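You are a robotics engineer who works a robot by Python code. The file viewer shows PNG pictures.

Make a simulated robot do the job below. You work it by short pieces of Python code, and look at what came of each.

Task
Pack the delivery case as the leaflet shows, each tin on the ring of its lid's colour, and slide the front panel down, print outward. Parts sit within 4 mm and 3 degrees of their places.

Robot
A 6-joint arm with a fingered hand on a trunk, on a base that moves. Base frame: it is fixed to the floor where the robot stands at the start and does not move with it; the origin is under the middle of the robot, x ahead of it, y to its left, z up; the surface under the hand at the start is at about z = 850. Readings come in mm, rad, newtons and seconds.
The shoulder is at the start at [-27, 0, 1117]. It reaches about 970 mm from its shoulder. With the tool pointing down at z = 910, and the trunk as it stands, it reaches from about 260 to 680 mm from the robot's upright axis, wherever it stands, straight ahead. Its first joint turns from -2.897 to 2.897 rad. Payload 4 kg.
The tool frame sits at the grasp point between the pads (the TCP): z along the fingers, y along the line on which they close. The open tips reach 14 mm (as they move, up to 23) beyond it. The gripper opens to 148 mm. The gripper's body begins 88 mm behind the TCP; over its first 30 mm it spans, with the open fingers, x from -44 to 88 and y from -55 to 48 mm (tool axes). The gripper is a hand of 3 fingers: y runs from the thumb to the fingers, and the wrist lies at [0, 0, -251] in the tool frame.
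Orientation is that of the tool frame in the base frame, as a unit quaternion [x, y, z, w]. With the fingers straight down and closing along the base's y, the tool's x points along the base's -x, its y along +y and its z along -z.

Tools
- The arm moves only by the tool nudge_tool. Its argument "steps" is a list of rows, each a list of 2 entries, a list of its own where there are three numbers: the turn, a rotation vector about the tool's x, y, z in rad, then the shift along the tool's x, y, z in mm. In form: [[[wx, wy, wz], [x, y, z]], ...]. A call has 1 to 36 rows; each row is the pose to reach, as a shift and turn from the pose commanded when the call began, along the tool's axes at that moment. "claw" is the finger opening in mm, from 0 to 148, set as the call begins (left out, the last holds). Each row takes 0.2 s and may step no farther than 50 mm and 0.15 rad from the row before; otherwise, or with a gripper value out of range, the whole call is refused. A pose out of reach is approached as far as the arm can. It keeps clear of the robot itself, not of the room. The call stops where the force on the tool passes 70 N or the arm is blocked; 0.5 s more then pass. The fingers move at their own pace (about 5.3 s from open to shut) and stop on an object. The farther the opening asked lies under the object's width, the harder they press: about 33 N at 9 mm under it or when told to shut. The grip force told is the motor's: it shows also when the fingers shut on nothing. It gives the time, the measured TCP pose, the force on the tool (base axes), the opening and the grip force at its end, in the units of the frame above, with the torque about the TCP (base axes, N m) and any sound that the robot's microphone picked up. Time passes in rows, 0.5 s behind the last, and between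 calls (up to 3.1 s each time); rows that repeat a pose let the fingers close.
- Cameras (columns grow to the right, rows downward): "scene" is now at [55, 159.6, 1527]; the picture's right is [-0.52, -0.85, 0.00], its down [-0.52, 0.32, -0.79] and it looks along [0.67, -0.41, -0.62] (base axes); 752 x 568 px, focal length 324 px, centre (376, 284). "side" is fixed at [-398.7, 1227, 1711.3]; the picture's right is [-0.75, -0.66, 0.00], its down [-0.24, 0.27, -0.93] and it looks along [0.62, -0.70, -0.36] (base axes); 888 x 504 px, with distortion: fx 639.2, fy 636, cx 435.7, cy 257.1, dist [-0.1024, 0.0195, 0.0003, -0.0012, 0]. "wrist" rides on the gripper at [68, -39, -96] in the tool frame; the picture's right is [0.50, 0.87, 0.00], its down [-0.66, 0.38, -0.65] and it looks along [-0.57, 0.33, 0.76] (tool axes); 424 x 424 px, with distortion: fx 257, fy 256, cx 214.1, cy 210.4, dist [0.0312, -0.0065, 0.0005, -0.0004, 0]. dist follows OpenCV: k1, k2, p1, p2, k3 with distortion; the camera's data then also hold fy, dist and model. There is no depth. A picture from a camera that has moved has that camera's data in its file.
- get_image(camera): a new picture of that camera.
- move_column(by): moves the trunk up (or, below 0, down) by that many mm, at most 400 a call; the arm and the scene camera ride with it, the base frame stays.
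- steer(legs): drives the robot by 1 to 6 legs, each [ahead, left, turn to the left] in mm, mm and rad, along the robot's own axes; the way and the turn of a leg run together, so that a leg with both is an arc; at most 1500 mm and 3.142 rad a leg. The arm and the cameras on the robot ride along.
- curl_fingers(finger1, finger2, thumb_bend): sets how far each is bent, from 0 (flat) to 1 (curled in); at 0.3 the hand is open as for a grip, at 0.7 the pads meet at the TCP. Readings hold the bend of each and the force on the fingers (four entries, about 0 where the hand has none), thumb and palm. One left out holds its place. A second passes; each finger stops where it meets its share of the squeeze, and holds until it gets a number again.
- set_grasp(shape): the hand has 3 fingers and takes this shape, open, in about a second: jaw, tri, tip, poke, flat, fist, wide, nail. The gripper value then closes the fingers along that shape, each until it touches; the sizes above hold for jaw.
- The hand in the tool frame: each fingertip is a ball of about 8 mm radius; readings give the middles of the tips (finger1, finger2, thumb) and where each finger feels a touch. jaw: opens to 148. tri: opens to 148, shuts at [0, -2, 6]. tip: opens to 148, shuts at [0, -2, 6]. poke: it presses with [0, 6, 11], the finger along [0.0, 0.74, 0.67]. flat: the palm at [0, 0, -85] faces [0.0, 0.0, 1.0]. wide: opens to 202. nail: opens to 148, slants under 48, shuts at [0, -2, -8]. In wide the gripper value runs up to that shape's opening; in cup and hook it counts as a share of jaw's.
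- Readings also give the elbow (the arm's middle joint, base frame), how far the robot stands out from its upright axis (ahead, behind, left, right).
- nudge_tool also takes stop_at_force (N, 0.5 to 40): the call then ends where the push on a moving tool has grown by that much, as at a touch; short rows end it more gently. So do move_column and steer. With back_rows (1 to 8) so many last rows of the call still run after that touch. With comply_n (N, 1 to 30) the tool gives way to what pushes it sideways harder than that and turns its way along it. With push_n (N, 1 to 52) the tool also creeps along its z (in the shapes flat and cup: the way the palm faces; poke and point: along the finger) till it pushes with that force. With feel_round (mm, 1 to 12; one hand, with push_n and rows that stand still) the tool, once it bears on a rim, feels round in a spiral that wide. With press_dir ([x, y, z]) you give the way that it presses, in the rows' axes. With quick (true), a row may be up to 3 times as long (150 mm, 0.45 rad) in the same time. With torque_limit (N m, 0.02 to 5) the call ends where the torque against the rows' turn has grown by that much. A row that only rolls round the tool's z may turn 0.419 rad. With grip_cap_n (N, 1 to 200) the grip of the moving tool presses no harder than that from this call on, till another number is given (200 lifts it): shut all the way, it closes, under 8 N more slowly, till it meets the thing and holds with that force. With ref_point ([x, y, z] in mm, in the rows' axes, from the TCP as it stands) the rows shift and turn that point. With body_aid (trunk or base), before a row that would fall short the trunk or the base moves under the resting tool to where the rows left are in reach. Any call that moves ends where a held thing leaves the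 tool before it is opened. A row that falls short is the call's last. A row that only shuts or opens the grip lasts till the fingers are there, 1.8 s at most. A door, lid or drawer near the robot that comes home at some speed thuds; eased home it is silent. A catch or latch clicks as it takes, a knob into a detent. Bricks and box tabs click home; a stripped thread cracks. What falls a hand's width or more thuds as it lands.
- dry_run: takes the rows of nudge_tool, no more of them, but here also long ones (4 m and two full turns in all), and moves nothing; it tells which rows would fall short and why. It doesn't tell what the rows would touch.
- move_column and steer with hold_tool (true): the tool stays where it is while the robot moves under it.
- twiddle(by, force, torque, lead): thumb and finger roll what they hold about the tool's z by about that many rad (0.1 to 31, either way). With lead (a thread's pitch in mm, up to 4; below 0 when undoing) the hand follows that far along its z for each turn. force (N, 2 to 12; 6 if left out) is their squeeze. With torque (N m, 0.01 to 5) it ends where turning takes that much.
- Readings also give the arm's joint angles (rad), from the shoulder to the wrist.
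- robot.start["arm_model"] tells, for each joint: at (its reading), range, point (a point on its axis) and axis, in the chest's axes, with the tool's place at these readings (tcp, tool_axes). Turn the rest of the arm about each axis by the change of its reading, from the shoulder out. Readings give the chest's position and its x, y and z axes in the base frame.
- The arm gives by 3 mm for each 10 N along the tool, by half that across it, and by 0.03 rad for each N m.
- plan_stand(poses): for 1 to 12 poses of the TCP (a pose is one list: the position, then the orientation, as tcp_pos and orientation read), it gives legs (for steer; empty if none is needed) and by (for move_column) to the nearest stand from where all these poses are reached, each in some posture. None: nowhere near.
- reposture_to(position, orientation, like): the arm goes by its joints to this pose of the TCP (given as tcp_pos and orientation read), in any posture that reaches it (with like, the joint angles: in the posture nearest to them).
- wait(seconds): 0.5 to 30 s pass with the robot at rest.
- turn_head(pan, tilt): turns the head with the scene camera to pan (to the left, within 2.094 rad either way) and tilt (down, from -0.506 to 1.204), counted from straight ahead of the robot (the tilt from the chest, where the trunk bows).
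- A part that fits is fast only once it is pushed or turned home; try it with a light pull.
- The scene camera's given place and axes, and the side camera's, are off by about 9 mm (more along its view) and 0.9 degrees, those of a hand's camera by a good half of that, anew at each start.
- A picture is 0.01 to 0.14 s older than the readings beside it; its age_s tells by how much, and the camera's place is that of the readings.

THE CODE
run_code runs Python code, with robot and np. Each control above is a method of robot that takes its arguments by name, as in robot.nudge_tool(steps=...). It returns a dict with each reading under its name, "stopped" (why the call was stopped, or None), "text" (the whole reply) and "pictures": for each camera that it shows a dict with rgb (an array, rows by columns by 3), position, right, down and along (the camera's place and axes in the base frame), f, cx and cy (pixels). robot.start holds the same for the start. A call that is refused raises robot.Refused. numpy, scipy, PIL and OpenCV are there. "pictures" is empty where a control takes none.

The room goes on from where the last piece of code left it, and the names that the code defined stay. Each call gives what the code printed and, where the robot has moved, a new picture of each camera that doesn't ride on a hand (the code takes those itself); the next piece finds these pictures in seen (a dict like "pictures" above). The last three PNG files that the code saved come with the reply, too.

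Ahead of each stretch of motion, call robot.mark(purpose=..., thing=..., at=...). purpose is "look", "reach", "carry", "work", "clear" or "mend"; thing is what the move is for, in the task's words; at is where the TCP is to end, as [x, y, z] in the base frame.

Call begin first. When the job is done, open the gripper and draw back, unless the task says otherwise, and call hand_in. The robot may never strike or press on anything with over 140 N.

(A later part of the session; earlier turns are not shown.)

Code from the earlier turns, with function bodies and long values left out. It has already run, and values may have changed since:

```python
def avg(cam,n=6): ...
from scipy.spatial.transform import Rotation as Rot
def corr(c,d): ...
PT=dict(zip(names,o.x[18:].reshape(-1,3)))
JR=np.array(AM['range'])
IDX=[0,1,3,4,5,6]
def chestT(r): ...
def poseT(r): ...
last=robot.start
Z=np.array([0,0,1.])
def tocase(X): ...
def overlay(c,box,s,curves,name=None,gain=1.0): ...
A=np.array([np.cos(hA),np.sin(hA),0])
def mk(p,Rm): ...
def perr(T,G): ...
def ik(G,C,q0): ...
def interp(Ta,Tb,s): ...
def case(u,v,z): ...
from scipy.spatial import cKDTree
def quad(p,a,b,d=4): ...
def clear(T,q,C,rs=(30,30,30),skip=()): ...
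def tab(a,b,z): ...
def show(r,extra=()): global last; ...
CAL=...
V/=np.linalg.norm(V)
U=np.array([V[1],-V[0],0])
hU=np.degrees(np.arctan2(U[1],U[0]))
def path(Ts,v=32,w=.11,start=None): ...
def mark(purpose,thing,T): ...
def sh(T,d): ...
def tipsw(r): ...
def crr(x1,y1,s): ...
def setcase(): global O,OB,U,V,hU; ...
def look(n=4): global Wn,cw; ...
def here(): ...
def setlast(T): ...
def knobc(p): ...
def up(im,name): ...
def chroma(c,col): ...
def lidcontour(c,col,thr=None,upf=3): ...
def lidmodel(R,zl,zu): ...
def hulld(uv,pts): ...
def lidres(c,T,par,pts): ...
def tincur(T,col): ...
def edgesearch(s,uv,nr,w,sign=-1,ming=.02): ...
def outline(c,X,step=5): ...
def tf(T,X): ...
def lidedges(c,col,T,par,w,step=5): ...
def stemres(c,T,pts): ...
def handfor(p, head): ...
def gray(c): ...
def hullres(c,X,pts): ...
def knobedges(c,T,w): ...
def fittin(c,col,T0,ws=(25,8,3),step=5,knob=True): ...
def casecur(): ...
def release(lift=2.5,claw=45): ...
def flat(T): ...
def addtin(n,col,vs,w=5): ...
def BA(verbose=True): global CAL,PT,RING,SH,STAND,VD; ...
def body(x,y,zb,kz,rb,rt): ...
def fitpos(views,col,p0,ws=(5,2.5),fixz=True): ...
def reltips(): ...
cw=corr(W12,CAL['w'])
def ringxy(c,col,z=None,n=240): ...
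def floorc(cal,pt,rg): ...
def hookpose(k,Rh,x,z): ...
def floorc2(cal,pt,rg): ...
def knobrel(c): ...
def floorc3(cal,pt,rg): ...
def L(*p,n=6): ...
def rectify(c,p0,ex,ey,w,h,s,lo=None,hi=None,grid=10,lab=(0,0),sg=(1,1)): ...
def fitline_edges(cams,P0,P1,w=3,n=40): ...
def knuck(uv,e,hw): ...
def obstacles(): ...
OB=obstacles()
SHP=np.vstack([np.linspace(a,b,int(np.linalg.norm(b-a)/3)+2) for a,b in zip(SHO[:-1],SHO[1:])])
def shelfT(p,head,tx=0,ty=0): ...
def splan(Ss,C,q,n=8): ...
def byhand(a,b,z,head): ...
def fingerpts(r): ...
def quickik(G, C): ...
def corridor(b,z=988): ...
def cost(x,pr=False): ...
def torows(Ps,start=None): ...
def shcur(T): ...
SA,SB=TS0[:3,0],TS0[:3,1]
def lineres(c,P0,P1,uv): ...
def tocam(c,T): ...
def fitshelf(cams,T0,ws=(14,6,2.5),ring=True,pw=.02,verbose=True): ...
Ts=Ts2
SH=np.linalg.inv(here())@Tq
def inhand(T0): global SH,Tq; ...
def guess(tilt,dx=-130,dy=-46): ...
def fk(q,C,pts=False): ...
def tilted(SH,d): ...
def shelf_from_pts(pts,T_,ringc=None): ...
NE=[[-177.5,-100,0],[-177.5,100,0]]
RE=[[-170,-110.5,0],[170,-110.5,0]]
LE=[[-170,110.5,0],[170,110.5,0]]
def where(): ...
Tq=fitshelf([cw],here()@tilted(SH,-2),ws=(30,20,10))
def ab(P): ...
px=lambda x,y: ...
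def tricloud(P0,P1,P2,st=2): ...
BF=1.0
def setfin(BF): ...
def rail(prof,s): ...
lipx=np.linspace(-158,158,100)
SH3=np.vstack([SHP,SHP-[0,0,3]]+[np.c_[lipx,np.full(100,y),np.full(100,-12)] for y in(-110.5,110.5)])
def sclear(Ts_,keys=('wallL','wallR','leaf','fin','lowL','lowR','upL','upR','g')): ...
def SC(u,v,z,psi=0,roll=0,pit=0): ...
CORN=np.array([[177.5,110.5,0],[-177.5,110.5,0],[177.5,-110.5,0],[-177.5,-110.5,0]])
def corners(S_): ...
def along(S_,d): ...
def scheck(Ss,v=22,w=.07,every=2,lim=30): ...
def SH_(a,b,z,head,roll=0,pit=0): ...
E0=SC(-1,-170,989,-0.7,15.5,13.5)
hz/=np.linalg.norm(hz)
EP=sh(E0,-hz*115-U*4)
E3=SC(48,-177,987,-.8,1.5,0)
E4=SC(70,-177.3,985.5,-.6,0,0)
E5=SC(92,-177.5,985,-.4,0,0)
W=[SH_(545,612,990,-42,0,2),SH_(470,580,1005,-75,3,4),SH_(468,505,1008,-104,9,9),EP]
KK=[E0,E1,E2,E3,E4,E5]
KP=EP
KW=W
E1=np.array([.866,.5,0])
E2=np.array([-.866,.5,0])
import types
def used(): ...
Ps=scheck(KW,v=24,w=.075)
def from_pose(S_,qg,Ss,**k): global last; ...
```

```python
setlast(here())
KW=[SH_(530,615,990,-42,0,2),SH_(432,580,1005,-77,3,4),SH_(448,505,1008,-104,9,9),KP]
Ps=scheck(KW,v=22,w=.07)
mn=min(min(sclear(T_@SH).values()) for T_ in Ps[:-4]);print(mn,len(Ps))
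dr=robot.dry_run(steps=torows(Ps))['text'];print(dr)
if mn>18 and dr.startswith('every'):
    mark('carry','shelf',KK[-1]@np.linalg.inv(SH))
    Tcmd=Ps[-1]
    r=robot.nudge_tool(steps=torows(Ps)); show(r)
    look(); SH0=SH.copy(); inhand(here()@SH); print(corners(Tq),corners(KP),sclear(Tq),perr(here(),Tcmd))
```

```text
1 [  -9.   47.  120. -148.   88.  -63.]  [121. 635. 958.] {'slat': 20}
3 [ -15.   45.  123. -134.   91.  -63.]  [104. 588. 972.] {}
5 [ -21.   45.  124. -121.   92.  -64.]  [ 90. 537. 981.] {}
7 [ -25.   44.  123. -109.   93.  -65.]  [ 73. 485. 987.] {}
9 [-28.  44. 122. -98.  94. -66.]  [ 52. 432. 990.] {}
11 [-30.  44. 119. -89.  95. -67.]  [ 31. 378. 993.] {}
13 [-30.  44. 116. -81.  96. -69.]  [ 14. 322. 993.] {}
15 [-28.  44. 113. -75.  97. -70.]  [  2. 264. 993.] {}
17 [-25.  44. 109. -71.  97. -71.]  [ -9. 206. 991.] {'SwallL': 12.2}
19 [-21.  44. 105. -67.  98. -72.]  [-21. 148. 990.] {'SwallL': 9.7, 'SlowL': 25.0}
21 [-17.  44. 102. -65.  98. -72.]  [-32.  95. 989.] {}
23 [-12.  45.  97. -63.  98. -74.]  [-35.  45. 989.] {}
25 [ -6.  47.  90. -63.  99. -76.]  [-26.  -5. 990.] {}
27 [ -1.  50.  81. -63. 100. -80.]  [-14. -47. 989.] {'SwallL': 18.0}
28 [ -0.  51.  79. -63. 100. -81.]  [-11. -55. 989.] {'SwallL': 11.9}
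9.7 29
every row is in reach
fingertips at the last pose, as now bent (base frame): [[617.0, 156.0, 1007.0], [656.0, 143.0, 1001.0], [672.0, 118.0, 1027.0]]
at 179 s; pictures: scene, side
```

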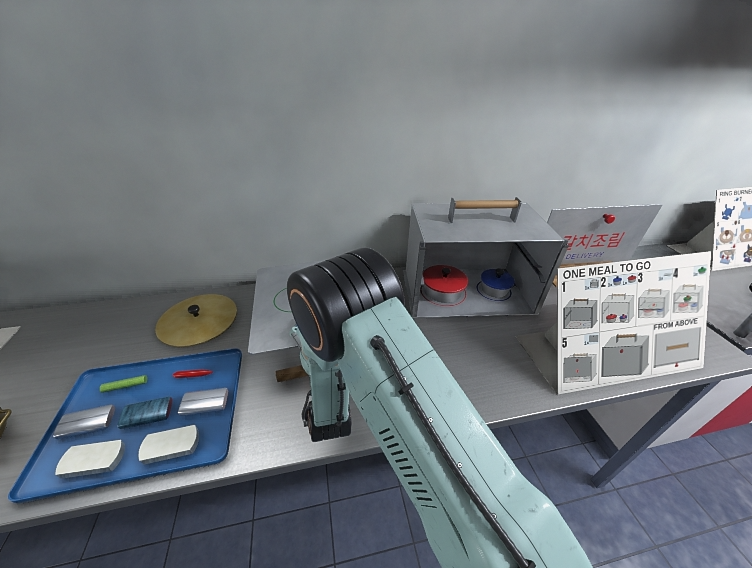

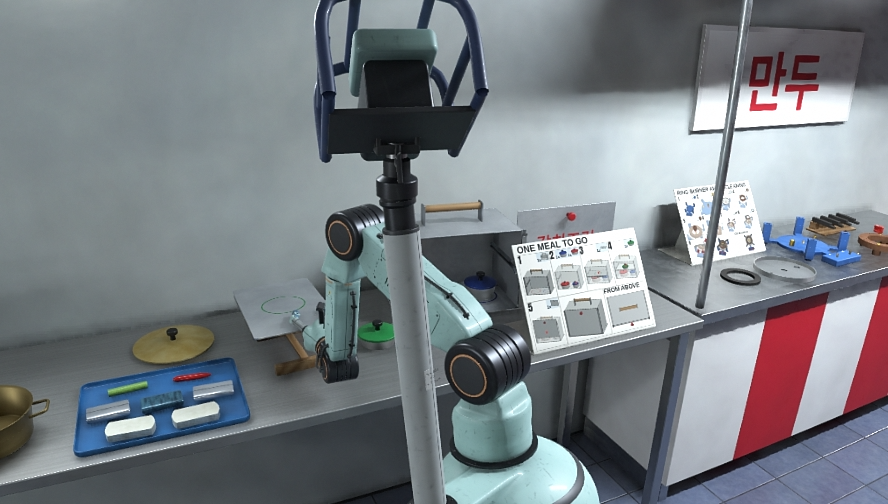

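```python
KW=[SH_(525,615,990,-42,0,2),SH_(420,580,1005,-78,3,4),SH_(438,505,1008,-105,9,9),KP]
Ps=path([s@np.linalg.inv(SH) for s in KW],22,.07)
mn=min(min(sclear(T_@SH).values()) for T_ in Ps[:-4]);print(mn,len(Ps))
dr=robot.dry_run(steps=torows(Ps))['text'];print(dr)
if mn>18 and dr.startswith('every'):
    mark('carry','shelf',KK[-1]@np.linalg.inv(SH))
    Tcmd=Ps[-1]
    r=robot.nudge_tool(steps=torows(Ps)); show(r)
    look(); SH0=SH.copy(); inhand(here()@SH); print(corners(Tq),corners(KP),sclear(Tq),perr(here(),Tcmd))
```

```text
20.1 29
every row is in reach
fingertips at the last pose, as now bent (base frame): [[617.0, 156.0, 1007.0], [656.0, 143.0, 1001.0], [672.0, 118.0, 1027.0]]
stopped None; t 185.0; tcp_pos [654.5, 144.1, 998.2]; wrist_force [-1.0, 0.4, -3.5]; wrist_torque [0.24, -0.08, -0.04]; finger_gap 54.1; finger_force 5.3; bend [0.53, 0.75, 0.53]; finger forces [2.9, 6.4, 0.0, 0.0, 1.7, 0.1]; fingertips [[33.5, 20.3, 7.1], [-0.2, 1.3, -0.8], [-0.7, -40.2, 6.0]]; q [ -0.  51.  79. -63. 100. -79.]
  > touch: [[33.4, 28.3, -70.1], [5.7, -0.8, -1.0], [-6.6, -45.2, -18.0]]
  > joints allow a turn about the tool's z of: [4.363, -1.571]
shelf fit [-13.64 -50.74   0.11   3.83   7.18   4.57] [28, 11, 26, 4] 0.29 pos [601.47  67.84 984.04] ypr [-113.3    18.63   22.86]
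touch in shelf [[-164.8, -23.8, -18.6], [-92.0, 9.1, -16.7], [-106.8, 55.5, -10.7]]
edge in tool: up [30.47 36.84  0.88] z [-73.15 -80.91  96.99] tcp in shelf [-89.8   10.81 -21.85]
[[-46.9, -28.7, 968.0], [-106.1, 302.5, 1081.4], [-252.2, -37.5, 886.6], [-311.4, 293.6, 1000.1]] [[-11.0, -55.2, 989.0], [-28.9, 290.3, 1068.9], [-223.9, -52.6, 929.9], [-241.8, 292.9, 1009.8]] {'wallL': 70.3, 'wallR': 158.7, 'leaf': 74.6, 'fin': 142.1, 'lowL': 89.2, 'lowR': 151.3, 'upL': 117.1, 'upR': 171.2, 'g': 132.2} [-2.86  1.48 -4.12 -0.99 -6.29 -0.58]
at 185 s; pictures: scene, side, w.png
```

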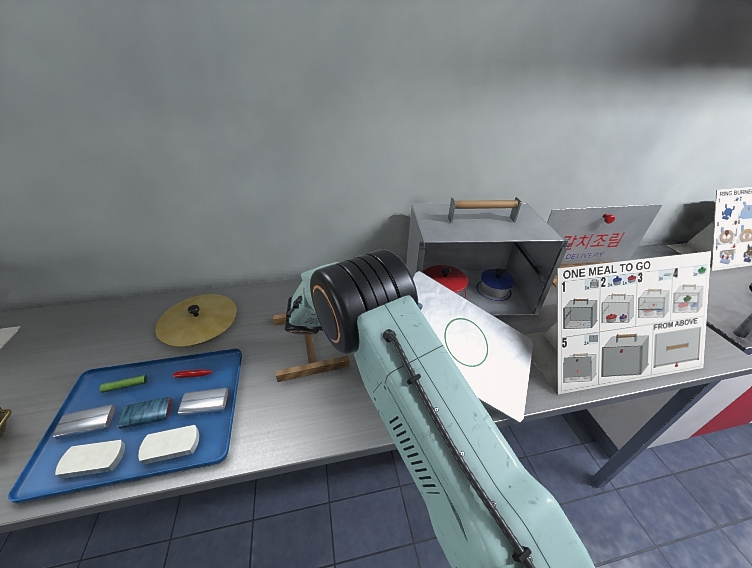

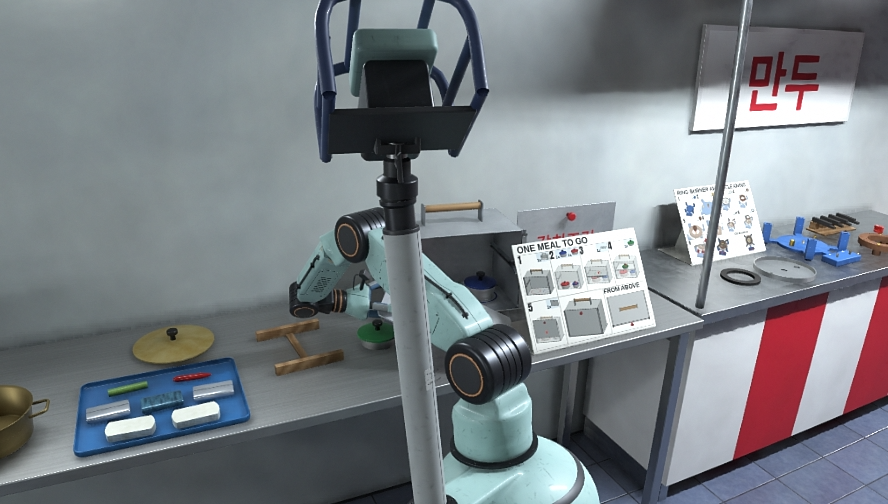

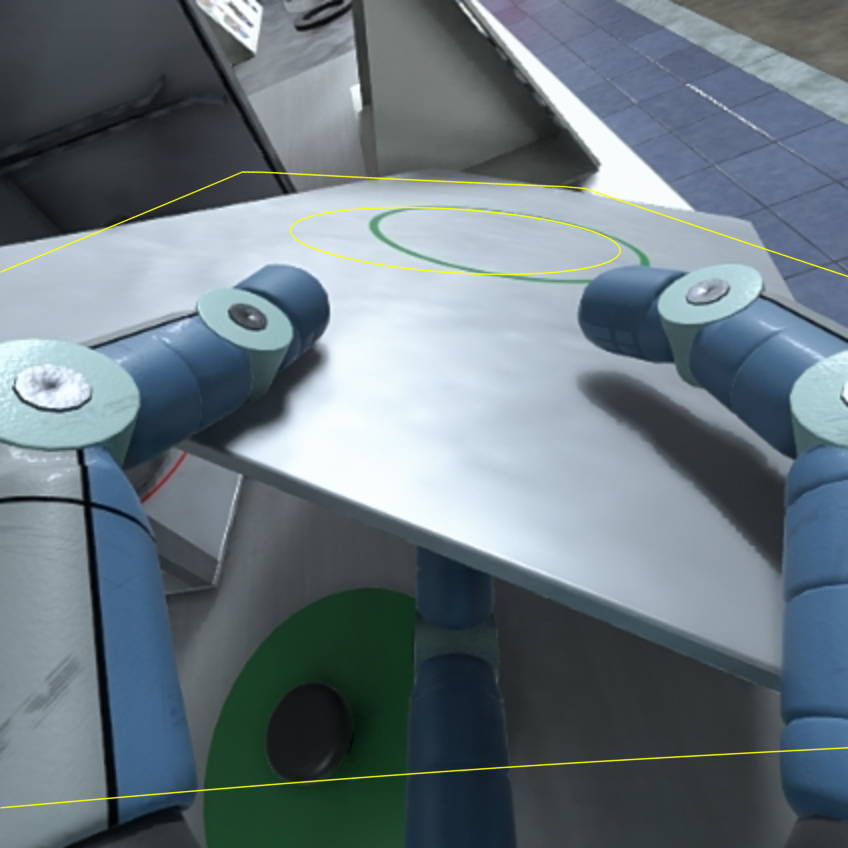

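```python
old=cw['rgb'].copy(); look(); print(np.abs(old.astype(int)-cw['rgb']).mean())
cs=corr(avg('scene',4),CAL['s']); cd=corr(avg('side',4),CAL['d'])
FE=[[177.5,-100,0],[177.5,100,0]]
Tg=here()@SH0@mk([-130,-60,0],Rot.from_euler('ZYX',[-30,8,0],degrees=True).as_matrix())@mk([140,60,0],np.eye(3))
Tg=shelf_from_pts([(NE,(200,440)),(NE,(780,668)),(LE,(0,245)),(LE,(400,173)),(FE,(480,172)),(FE,(730,216)),(RE,(790,293))],Tg,[(375,226),(440,207),(642,258),(570,280)])
inhand(Tg); print(corners(Tq),sclear(Tq))
Tq2=fitshelf([cw,cs],Tq,ws=(3,2.5))
print(Rot.from_matrix((np.linalg.inv(SH0)@SH)[:3,:3]).as_euler('ZYX',degrees=True), tf(np.linalg.inv(Tq),tipsw(last)))
overlay(cs,(250,180,640,460),3,shcur(Tq),'s.png',1.0);
```

```text
8.895768437759582
[ 0.   0.   0.1  0.  -0.   0.1 -0.4  0.1 -0.3  0.5  0.6 -0.1 -0.1  0.6  0.4  0.3  0.5]
shelf fit [ 1.7   0.59 -0.49 -0.32  0.29  0.22] [65, 2, 32, 34, 21] 0.15 pos [568.64  49.62 954.48] ypr [-142.83   25.96   14.87]
touch in shelf [[-180.7, -91.9, -0.8], [-132.0, -28.6, -4.0], [-166.9, 5.7, 0.5]]
edge in tool: up [ 14.7   18.07 -14.23] z [-70.4  -29.96 108.92] tcp in shelf [-131.04  -26.36   -9.34]
[[-152.8, -98.5, 902.3], [-46.9, 202.6, 1057.7], [-346.1, -4.2, 851.3], [-240.1, 296.9, 1006.7]] {'wallL': 39.8, 'wallR': 166.6, 'leaf': 56.8, 'fin': 85.3, 'lowL': 79.1, 'lowR': 182.8, 'upL': 98.7, 'upR': 221.6, 'g': 117.6}
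shelf fit [-1.15 -0.66  0.32 -0.06  0.2   0.12] [65, 1, 31, 34, 20, 60, 24, 40, 25, 21] 0.24 pos [568.98  50.78 955.1 ] ypr [-142.64   26.11   14.89]
[-23.6    6.96   4.05] [[-115.32  -54.55   13.9 ]
 [-132.16  -27.93   -9.91]
 [-143.68    8.58    7.49]]
at 185 s; pictures: w.png, s.png
```

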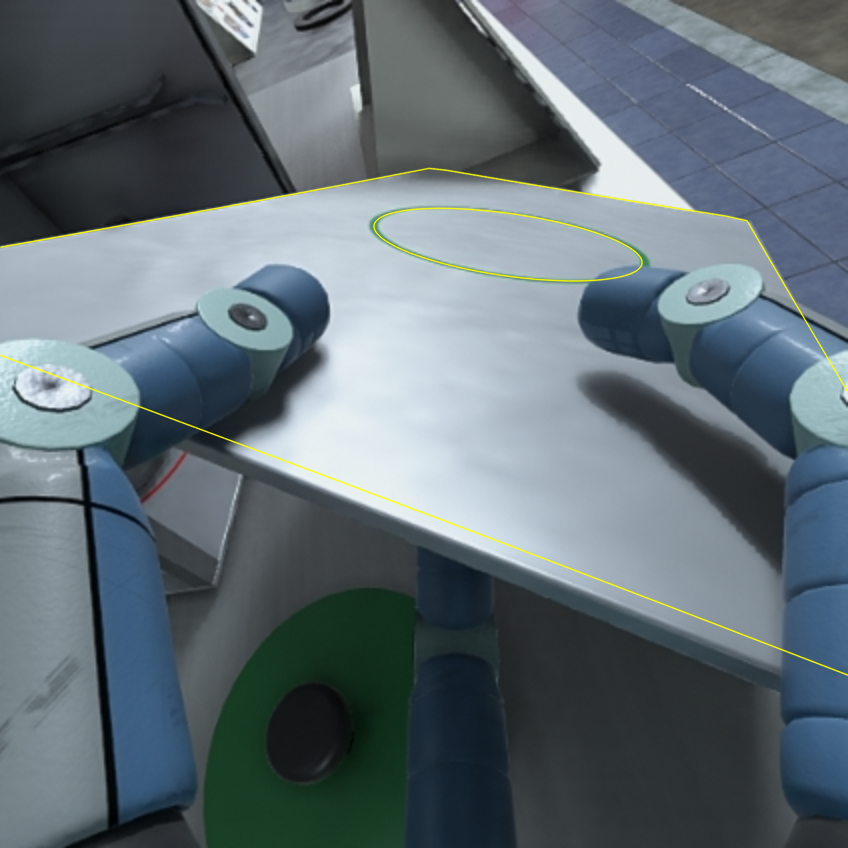

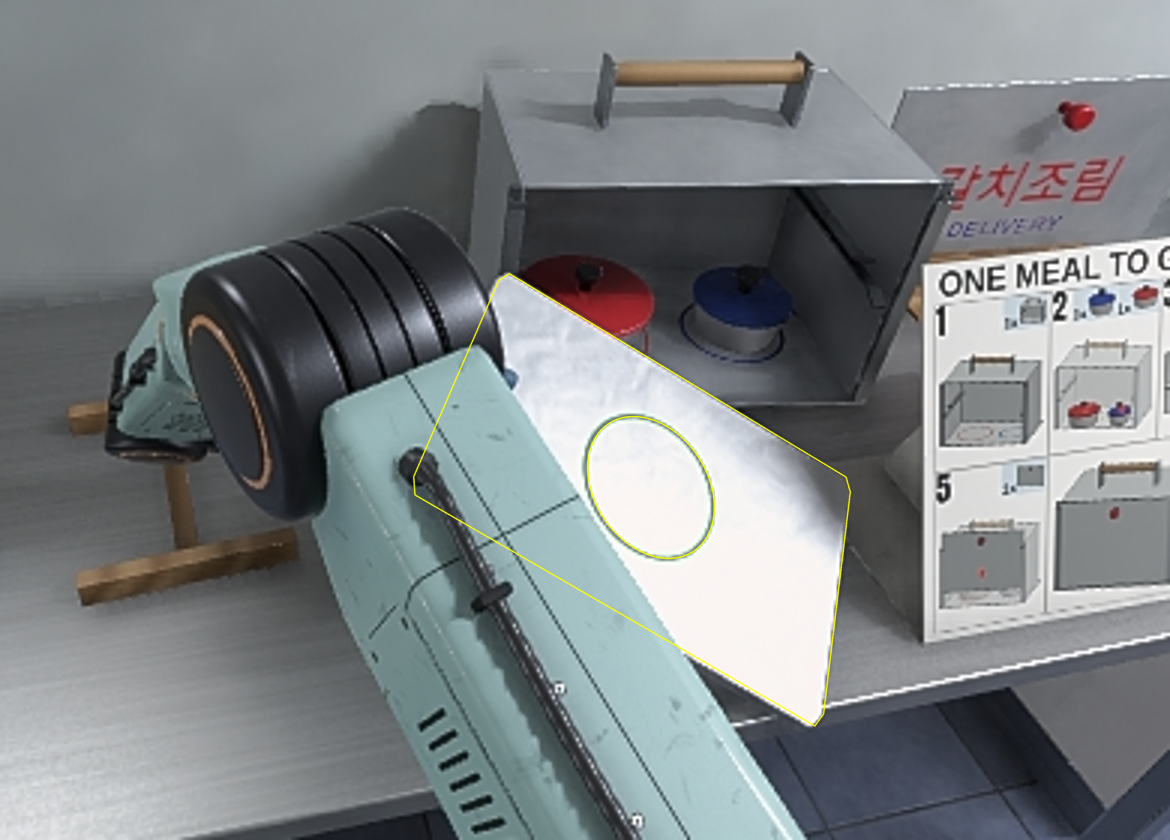

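```python
cs=corr(avg('scene',8),CAL['s'])
cur=[np.linspace(PT['lBL'],PT['lTL'],10),np.linspace(PT['lTL'],PT['lTR'],10)]
overlay(cs,(380,180,640,430),4.5,cur+casecur(),'s.png',1.0)
fin=[np.vstack([np.linspace(tab(382,BF,854),tab(563,BF,854),10),np.linspace(tab(563,BF,854),tab(502,BF,1062),10)])]
rl=[np.array([case(u,-179.7,z) for u,z in [(2,973),(22,980.5),(100,980.5),(227,980.5)]]),np.array([case(u,-167.7,z) for u,z in [(40,995.5),(58,986.5),(100,986.5),(227,986.5)]])]
overlay(cw,(0,0,330,130),4.5,cur+casecur()+fin+rl,'w.png',1.2);overlay(cw,(0,0,330,130),4.5,[],'d.png',1.2)
print(ab(tf(Tq,np.array([[158,-110.5,-12],[171.5,-110.5,-3],[177.5,-98.5,-3],[100,-110.5,-12]]))))
```

```text
[[345.29 222.34 849.4 ]
 [335.76 209.35 851.32]
 [342.82 197.95 851.46]
 [369.8  268.38 874.79]]
at 185 s; pictures: s.png, w.png, d.png
```

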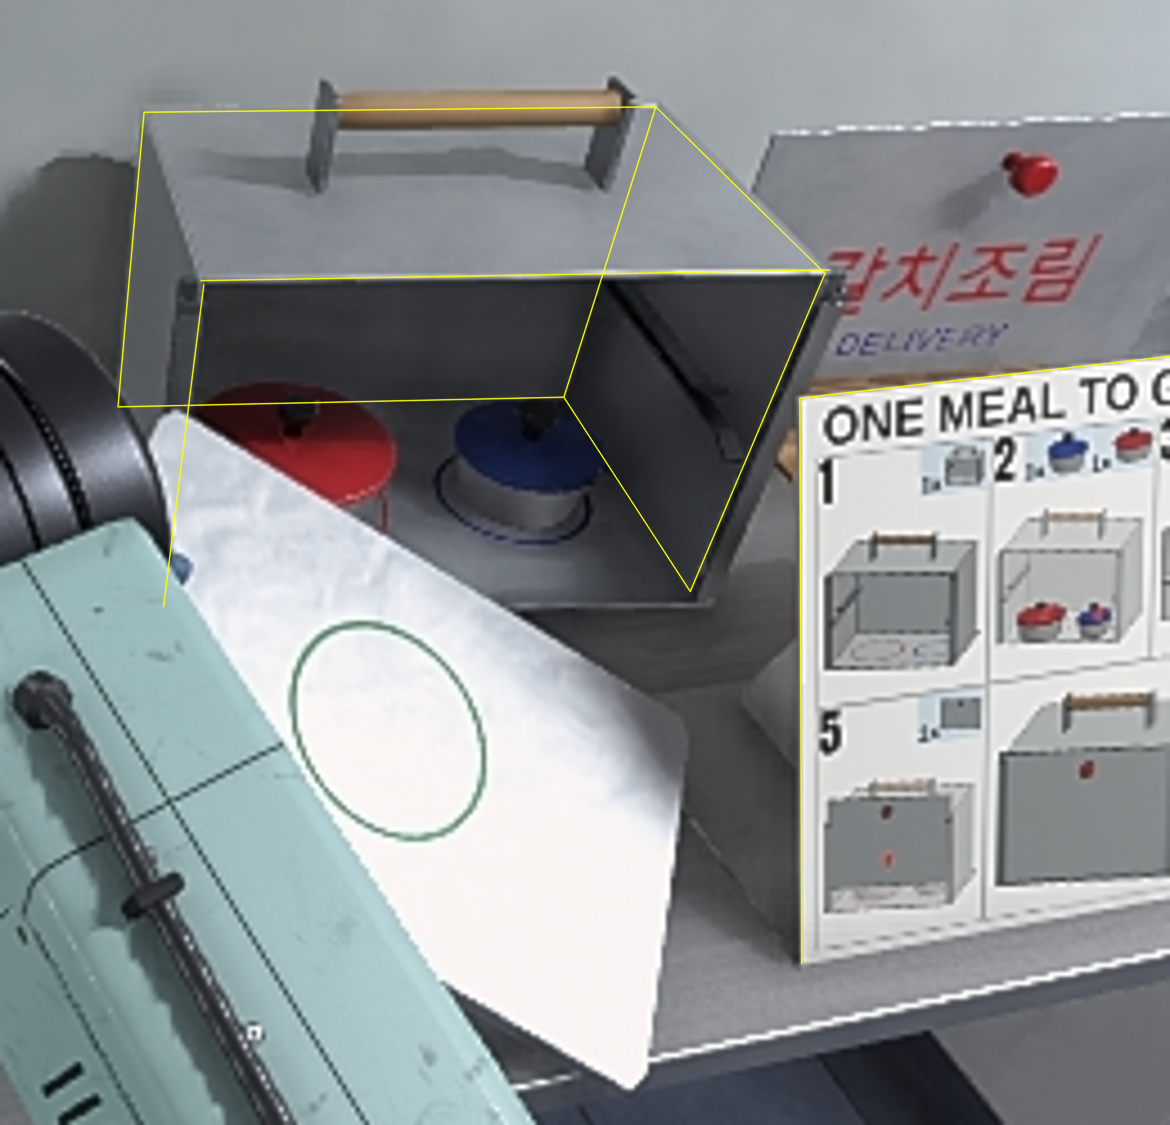

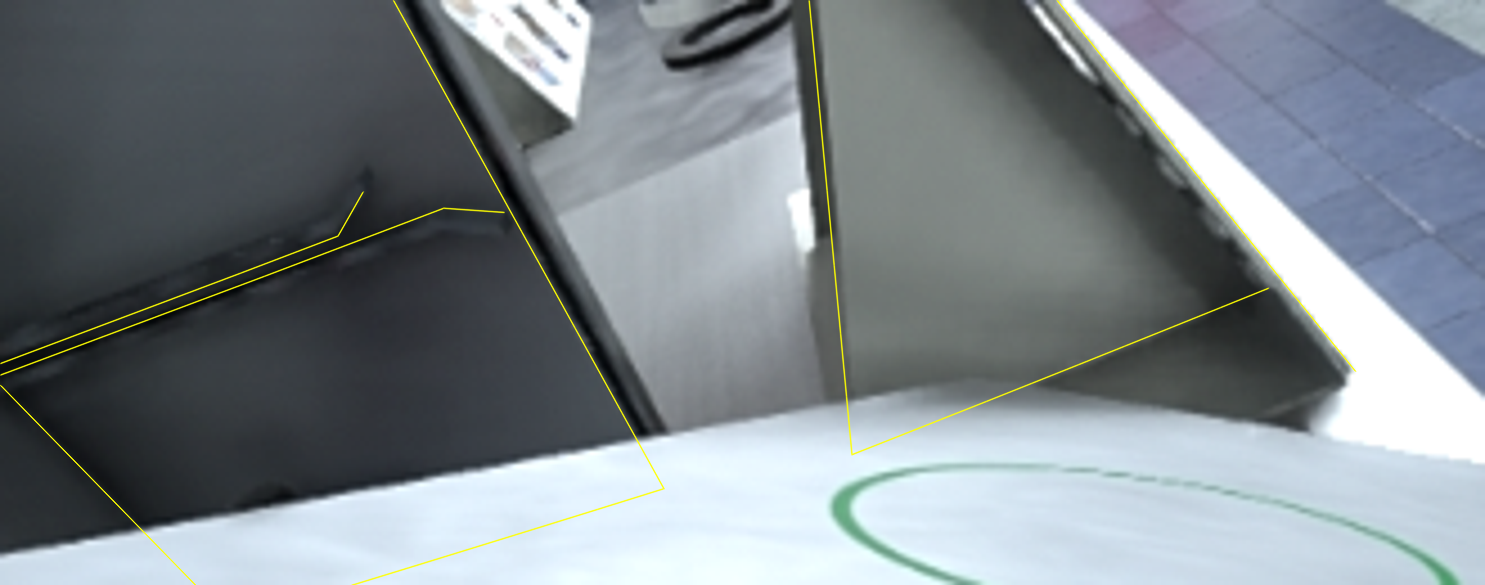

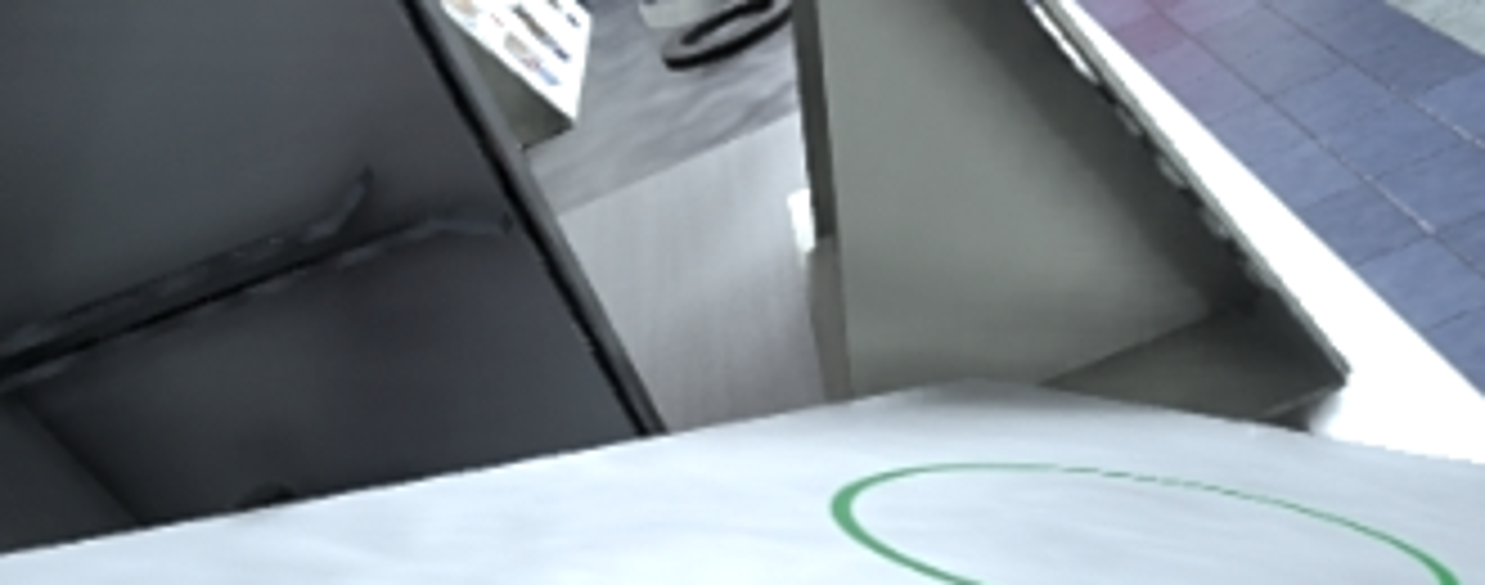

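```python
setlast(here()); Th=here(); SH1=SH.copy()
n_=Tq[:3,2];ax=np.cross(n_,Z);print(np.degrees(np.arcsin(np.linalg.norm(ax))));ax/=np.linalg.norm(ax)
def lev(d,yaw,dp): return mk(Th[:3,3]+dp,Rot.from_euler('Z',yaw,degrees=True).as_matrix()@Rot.from_rotvec(ax*np.radians(d)).as_matrix()@Th[:3,:3])
T1=lev(17,9,A*4+Z*3)
for s in (.25,.5,1):
    S_=interp(Th,T1,s)@SH;print(corners(S_),sclear(S_),ab(tf(S_,np.array([[158,-110.5,-12]]))))
Ps=scheck([T1@SH],v=8,w=.035,every=3)
mark('mend','shelf',T1)
r=robot.nudge_tool(steps=torows(Ps)); show(r)
look()
def sagged(SH,d): return SH@mk([-178,0,0],Rot.from_euler('Y',d,degrees=True).as_matrix())@mk([178,0,0],np.eye(3))
for d in (0,3,6): Tg=fitshelf([cw],here()@sagged(SH1,d),ws=(20,10,5,2.5))
overlay(cw,(0,0,424,424),2,shcur(here()@SH1),'w.png',1.0);
```

```text
29.65436814919946
[[-143.9, -101.8, 918.3], [-42.1, 210.8, 1052.3], [-343.2, -17.6, 873.2], [-241.5, 295.0, 1007.2]] {'wallL': 36.0, 'wallR': 157.5, 'leaf': 48.0, 'fin': 80.9, 'lowL': 73.6, 'lowR': 169.1, 'upL': 93.7, 'upR': 208.7, 'g': 114.7} [[345.25 209.04 869.71]]
[[-134.0, -104.0, 933.9], [-38.1, 218.8, 1046.3], [-338.6, -29.8, 895.6], [-242.7, 293.0, 1008.0]] {'wallL': 33.8, 'wallR': 148.3, 'leaf': 40.1, 'fin': 77.5, 'lowL': 68.4, 'lowR': 155.7, 'upL': 89.5, 'upR': 195.1, 'g': 111.6} [[346.92 196.59 890.58]]
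[[-111.8, -104.9, 963.9], [-32.0, 234.1, 1032.7], [-324.7, -50.2, 941.4], [-244.9, 288.8, 1010.2]] {'wallL': 31.4, 'wallR': 130.2, 'leaf': 27.8, 'fin': 73.0, 'lowL': 58.3, 'lowR': 131.9, 'upL': 83.1, 'upR': 168.1, 'g': 104.7} [[355.34 174.54 933.43]]
2 [ -1.  51.  81. -65. 100. -81.]  [-146. -101.  915.] {}
5 [ -1.  52.  82. -68. 101. -84.]  [-134. -104.  934.] {}
8 [ -2.  53.  84. -71. 102. -86.]  [-121. -105.  952.] {}
11 [ -2.  53.  85. -73. 102. -88.]  [-112. -105.  964.] {'Sleaf': 27.8}
stopped None; t 187.9; tcp_pos [659.6, 141.2, 1001.3]; wrist_force [-0.1, -0.7, -2.7]; wrist_torque [0.31, -0.22, 0.02]; finger_gap 52.7; finger_force 8.5; bend [0.53, 0.73, 0.53]; finger forces [3.0, 10.2, 0.0, 0.0, 4.3, 0.0]; fingertips [[34.0, 20.4, 6.1], [-2.0, 1.5, 0.9], [-0.6, -39.5, 5.9]]; q [ -2.  53.  84. -73. 102. -89.]
  > touch: [[36.3, 29.0, -67.6], [2.1, 0.1, 3.2], [-7.1, -48.8, -24.0]]
  > joints allow a turn about the tool's z of: [4.538, -1.396]
shelf fit [ -5.6  -18.84  -4.82  -1.62   4.42  -0.73] [20, 18, 23, 17] 0.15 pos [573.64  49.8  983.86] ypr [-137.05   15.18    3.78]
shelf fit [ 5.2   4.94 -5.44 -0.2   1.44  0.91] [50, 5, 25, 27, 22] 0.13 pos [584.29  25.96 974.21] ypr [-135.3    15.05    5.62]
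shelf fit [ 5.25  4.96  4.14 -0.22 -1.56  0.88] [50, 5, 25, 27, 20] 0.14 pos [584.28  25.93 974.2 ] ypr [-135.32   15.06    5.62]
at 188 s; pictures: scene, side, w.png
```

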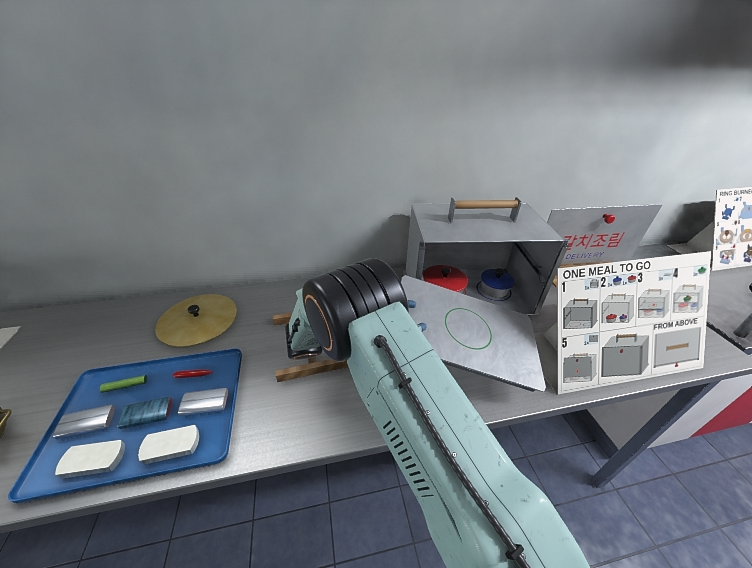

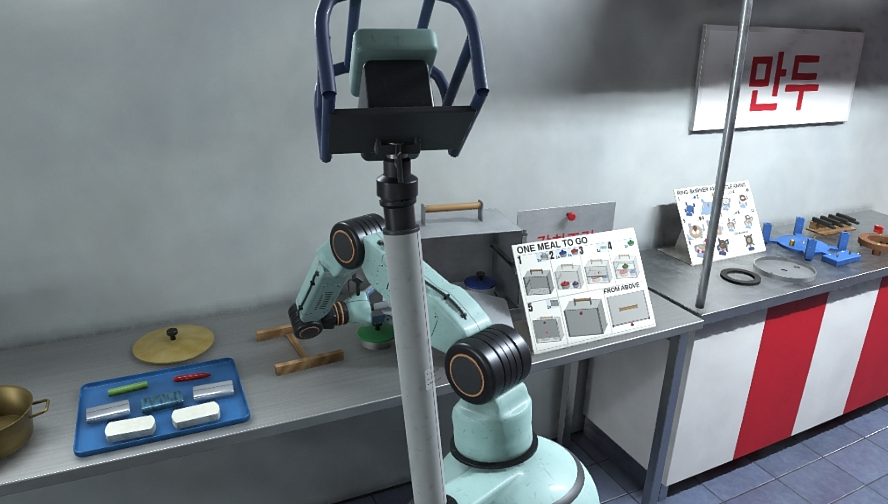

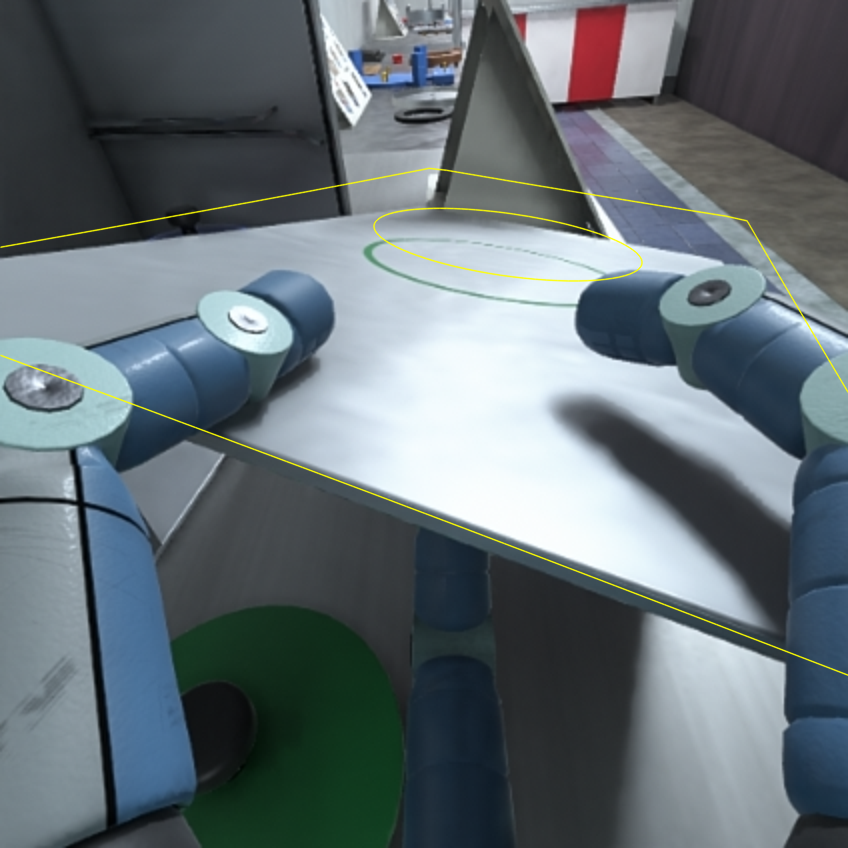

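```python
def measure(Tg,n=6,box=(380,190,600,420)):
    global cs,Tq,SH
    look(); cs=corr(avg('scene',n),CAL['s'])
    Tw_=fitshelf([cw],Tg,ws=(10,5,2.5)); Ts_=fitshelf([cs],Tw_,ws=(3,2.5,2)); Tq=fitshelf([cw,cs,cs],Ts_,ws=(5,3,2.5))
    print('wrist',corners(Tw_));print('scene',corners(Ts_));print('both ',corners(Tq),sclear(Tq))
    SHn=np.linalg.inv(here())@Tq;print('slip',perr(SHn,SH)*[1,1,1,.191,.191,.191]);SH=SHn;setlast(here())
    overlay(cw,(0,0,424,424),2,shcur(Tq),'w.png',1.0);overlay(cs,box,5,shcur(Tq),'s.png',1.0)
measure(Tg)
print(Rot.from_matrix((np.linalg.inv(SH0)@SH)[:3,:3]).as_euler('ZYX',degrees=True), tf(np.linalg.inv(Tq),tipsw(last)),tf(np.linalg.inv(SH),np.array(last['touch'])))
OB['slat']=cKDTree(np.vstack([quad(*[tf(Ts,np.array([[x0+6,-102,-3.3]]))[0],SA*14,SB*180-SA*12],3) for x0 in(-108,94)]))
```

```text
shelf fit [ 0.08  0.01 -0.04  0.04 -0.    0.03] [51, 5, 25, 24, 21] 0.13 pos [584.25  25.88 974.14] ypr [-135.29   15.05    5.67]
shelf fit [-6.91 -4.26  1.6  -0.38 -0.16 -0.35] [72, 31, 40, 23, 22] 0.09 pos [585.68  33.48 977.06] ypr [-135.67   14.92    5.19]
shelf fit [ 0.21  0.32 -0.11  0.18  0.27  0.2 ] [53, 1, 25, 24, 11, 72, 30, 40, 22, 17, 72, 30, 40, 22, 17] 0.15 pos [585.77  33.12 976.93] ypr [-135.44   15.17    5.43]
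wrist [[-98.5, -105.1, 938.6], [-28.2, 230.4, 1030.8], [-312.6, -54.4, 917.5], [-242.2, 281.1, 1009.7]]
scene [[-102.7, -98.3, 941.0], [-30.0, 236.9, 1032.4], [-316.7, -46.7, 921.7], [-244.1, 288.6, 1013.1]]
both  [[-101.7, -98.2, 940.6], [-30.5, 236.9, 1033.5], [-315.7, -47.2, 920.4], [-244.5, 288.0, 1013.3]] {'wallL': 29.8, 'wallR': 127.0, 'leaf': 39.7, 'fin': 78.3, 'lowL': 54.2, 'lowR': 130.7, 'upL': 80.9, 'upR': 168.0, 'g': 106.3}
slip [-12.28   3.82  -3.08  -1.26  -4.13   1.65]
[-22.5   11.44   3.9 ] [[-115.98  -54.42   17.6 ]
 [-128.01  -25.52   -8.85]
 [-141.89    9.12    8.9 ]] [[-178.11  -91.24    0.42]
 [-126.7   -25.26   -4.13]
 [-172.59    7.79    0.04]]
at 188 s; pictures: w.png, s.png
```

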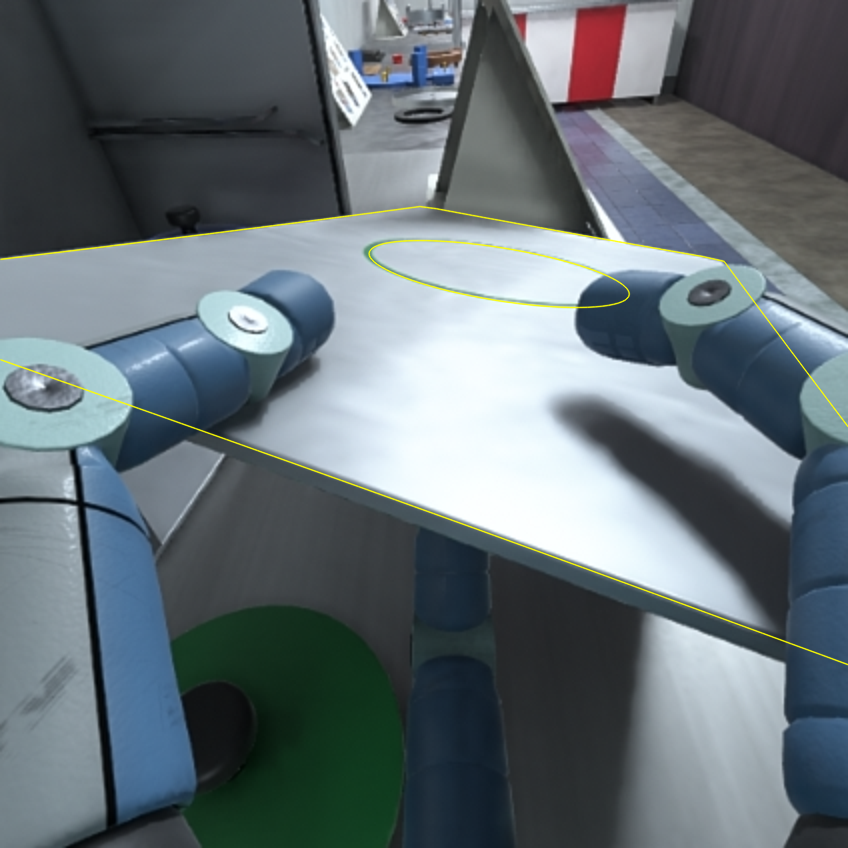

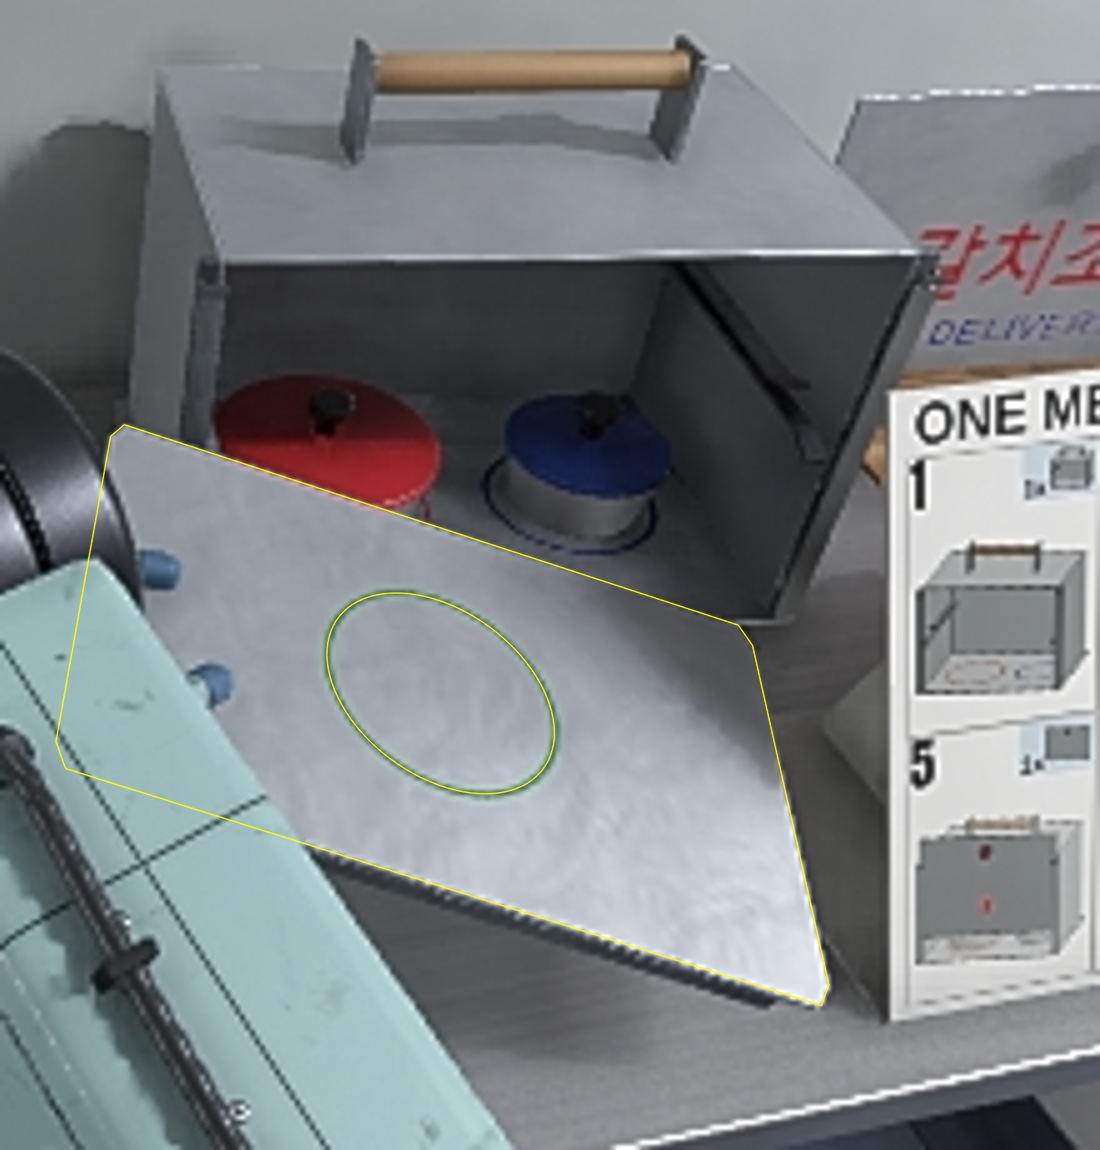

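```python
OB['fin']=cKDTree(tricloud(tab(382,BF,854),tab(562,BF,854),tab(496,BF,1050)))
K0=SC(0,-169.8,989,-0.7,15.5,13.5)
KQ=SC(-13,-92,984,-1.5,14,13.7)
K1=SC(22,-171,990,-.8,10.5,12.5);K2=SC(27,-177,989.5,-.6,4,.8);K3=SC(48,-177.3,987,-.6,1,0);K4=SC(70,-177.3,985.5,-.5,0,0);K5=SC(92,-177.5,985,-.4,0,0)
Ps=scheck([KQ,sh(K0,-hz*12)],v=8,w=.035,every=2,lim=25);print(robot.dry_run(steps=torows(Ps))['text'])
from_pose(sh(K0,-hz*12),[5,53,0,85,-80,100,-86],[K0,K1,K2,K3,K4,K5],v=8,w=.03,every=2,lim=20)
```

```text
1 [ -2.  53.  86. -75. 102. -87.]  [-87. -97. 947.] {}
3 [ -2.  52.  89. -78. 100. -84.]  [-60. -94. 961.] {'SwallL': 21.0}
5 [ -1.  51.  91. -82. 100. -80.]  [-34. -92. 973.] {'SwallL': 15.8}
7 [ -1.  50.  94. -85.  99. -77.]  [-16. -92. 983.] {'SwallL': 11.6}
9 [ -0.  50.  95. -86.  98. -75.]  [ -5. -96. 987.] {'SwallL': 8.9, 'Sleaf': 22.6}
11 [  1.  50.  96. -88.  98. -74.]  [  -1. -108.  989.] {'SwallL': 7.3, 'Sleaf': 17.6}
13 [  3.  49.  97. -89.  97. -73.]  [  -1. -126.  989.] {'SwallL': 6.5, 'Sleaf': 15.4}
15 [  5.  49.  99. -90.  96. -72.]  [  -1. -146.  989.] {'SwallL': 6.4, 'Sleaf': 12.3}
17 [  6.  49. 100. -91.  95. -71.]  [  -1. -158.  989.] {'SwallL': 7.8, 'SwallR': 22.4, 'Sleaf': 10.9, 'Sfin': 18.9, 'SlowR': 19.6}
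every row is in reach
fingertips at the last pose, as now bent (base frame): [[598.0, 64.0, 1028.0], [636.0, 58.0, 1014.0], [663.0, 50.0, 1043.0]]
1 [  7.  49. 100. -92.  95. -71.]  [  -0. -168.  989.] {'SwallL': 9.5, 'SwallR': 12.3, 'Sleaf': 9.7, 'Sfin': 8.6, 'SlowR': 14.9}
3 [  8.  48.  99. -92.  94. -74.]  [   9. -170.  989.] {'SwallL': 7.3, 'SwallR': 9.9, 'Sleaf': 10.1, 'Sfin': 7.0, 'SlowR': 10.8}
5 [  8.  49.  96. -93.  93. -80.]  [  22. -171.  990.] {'SwallL': 3.1, 'SwallR': 8.9, 'Sleaf': 16.1, 'Sfin': 6.8, 'SlowR': 7.7, 'SupR': 18.8}
7 [  9.  51.  94. -94.  94. -83.]  [  23. -173.  990.] {'SwallL': 2.5, 'SwallR': 6.6, 'Sleaf': 12.1, 'Sfin': 4.9, 'SlowR': 7.1, 'SupR': 17.8}
9 [  9.  55.  92. -95.  96. -84.]  [  23. -176.  989.] {'SwallL': 1.8, 'SwallR': 4.3, 'Sleaf': 9.1, 'Sfin': 2.7, 'SlowR': 5.7, 'SupR': 18.1}
11 [  9.  58.  89. -96.  99. -86.]  [  23. -177.  988.] {'slat': 12, 'SwallL': 1.5, 'SwallR': 3.1, 'Sleaf': 7.5, 'Sfin': 1.4, 'SlowL': 16.4, 'SlowR': 4.7, 'SupL': 16.2, 'SupR': 18.1}
13 [  9.  60.  87. -97. 100. -88.]  [  27. -177.  990.] {'g': 13, 'slat': 0, 'tab': 14, 'SwallL': 1.3, 'SwallR': 2.8, 'Sleaf': 6.5, 'Sfin': 1.2, 'SlowL': 9.2, 'SlowR': 4.9, 'SupL': 9.6, 'SupR': 14.0}
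15 [ 10.  61.  85. -99.  99. -92.]  [  43. -177.  988.] {'g': 6, 'slat': -2, 'tab': 14, 'SwallL': 1.4, 'SwallR': 2.6, 'Sleaf': 9.3, 'Sfin': 1.2, 'SlowL': 4.2, 'SlowR': 4.0, 'SupL': 3.6, 'SupR': 5.4}
17 [ 10.  62.  81. -99.  98. -96.]  [  59. -177.  986.] {'g': -1, 'slat': -2, 'tab': 17, 'SwallL': 1.4, 'SwallR': 2.5, 'Sfin': 1.4, 'SlowL': 2.0, 'SlowR': 2.2, 'SupL': 0.9, 'SupR': 0.8}
19 [  11.   63.   77. -100.   97.  -99.]  [  75. -177.  985.] {'case': 8, 'g': -7, 'slat': 0, 'tab': 19, 'SwallL': 1.3, 'SwallR': 2.5, 'Sfin': 1.1, 'SlowL': 1.9, 'SlowR': 1.9, 'SupL': 1.0, 'SupR': 1.0}
21 [  11.   65.   74. -101.   96. -101.]  [  89. -177.  985.] {'case': -4, 'g': -10, 'slat': 2, 'tab': 18, 'SwallL': 1.5, 'SwallR': 2.4, 'Sfin': 3.3, 'SlowL': 1.6, 'SlowR': 1.6, 'SupL': 1.2, 'SupR': 1.2}
22 [  11.   65.   73. -101.   96. -101.]  [  92. -177.  985.] {'case': -7, 'g': -11, 'slat': 4, 'tab': 18, 'SwallL': 1.6, 'SwallR': 2.3, 'Sfin': 6.7, 'SlowL': 1.5, 'SlowR': 1.5, 'SupL': 1.5, 'SupR': 1.5}
at 188 s; pictures: scene, side
```

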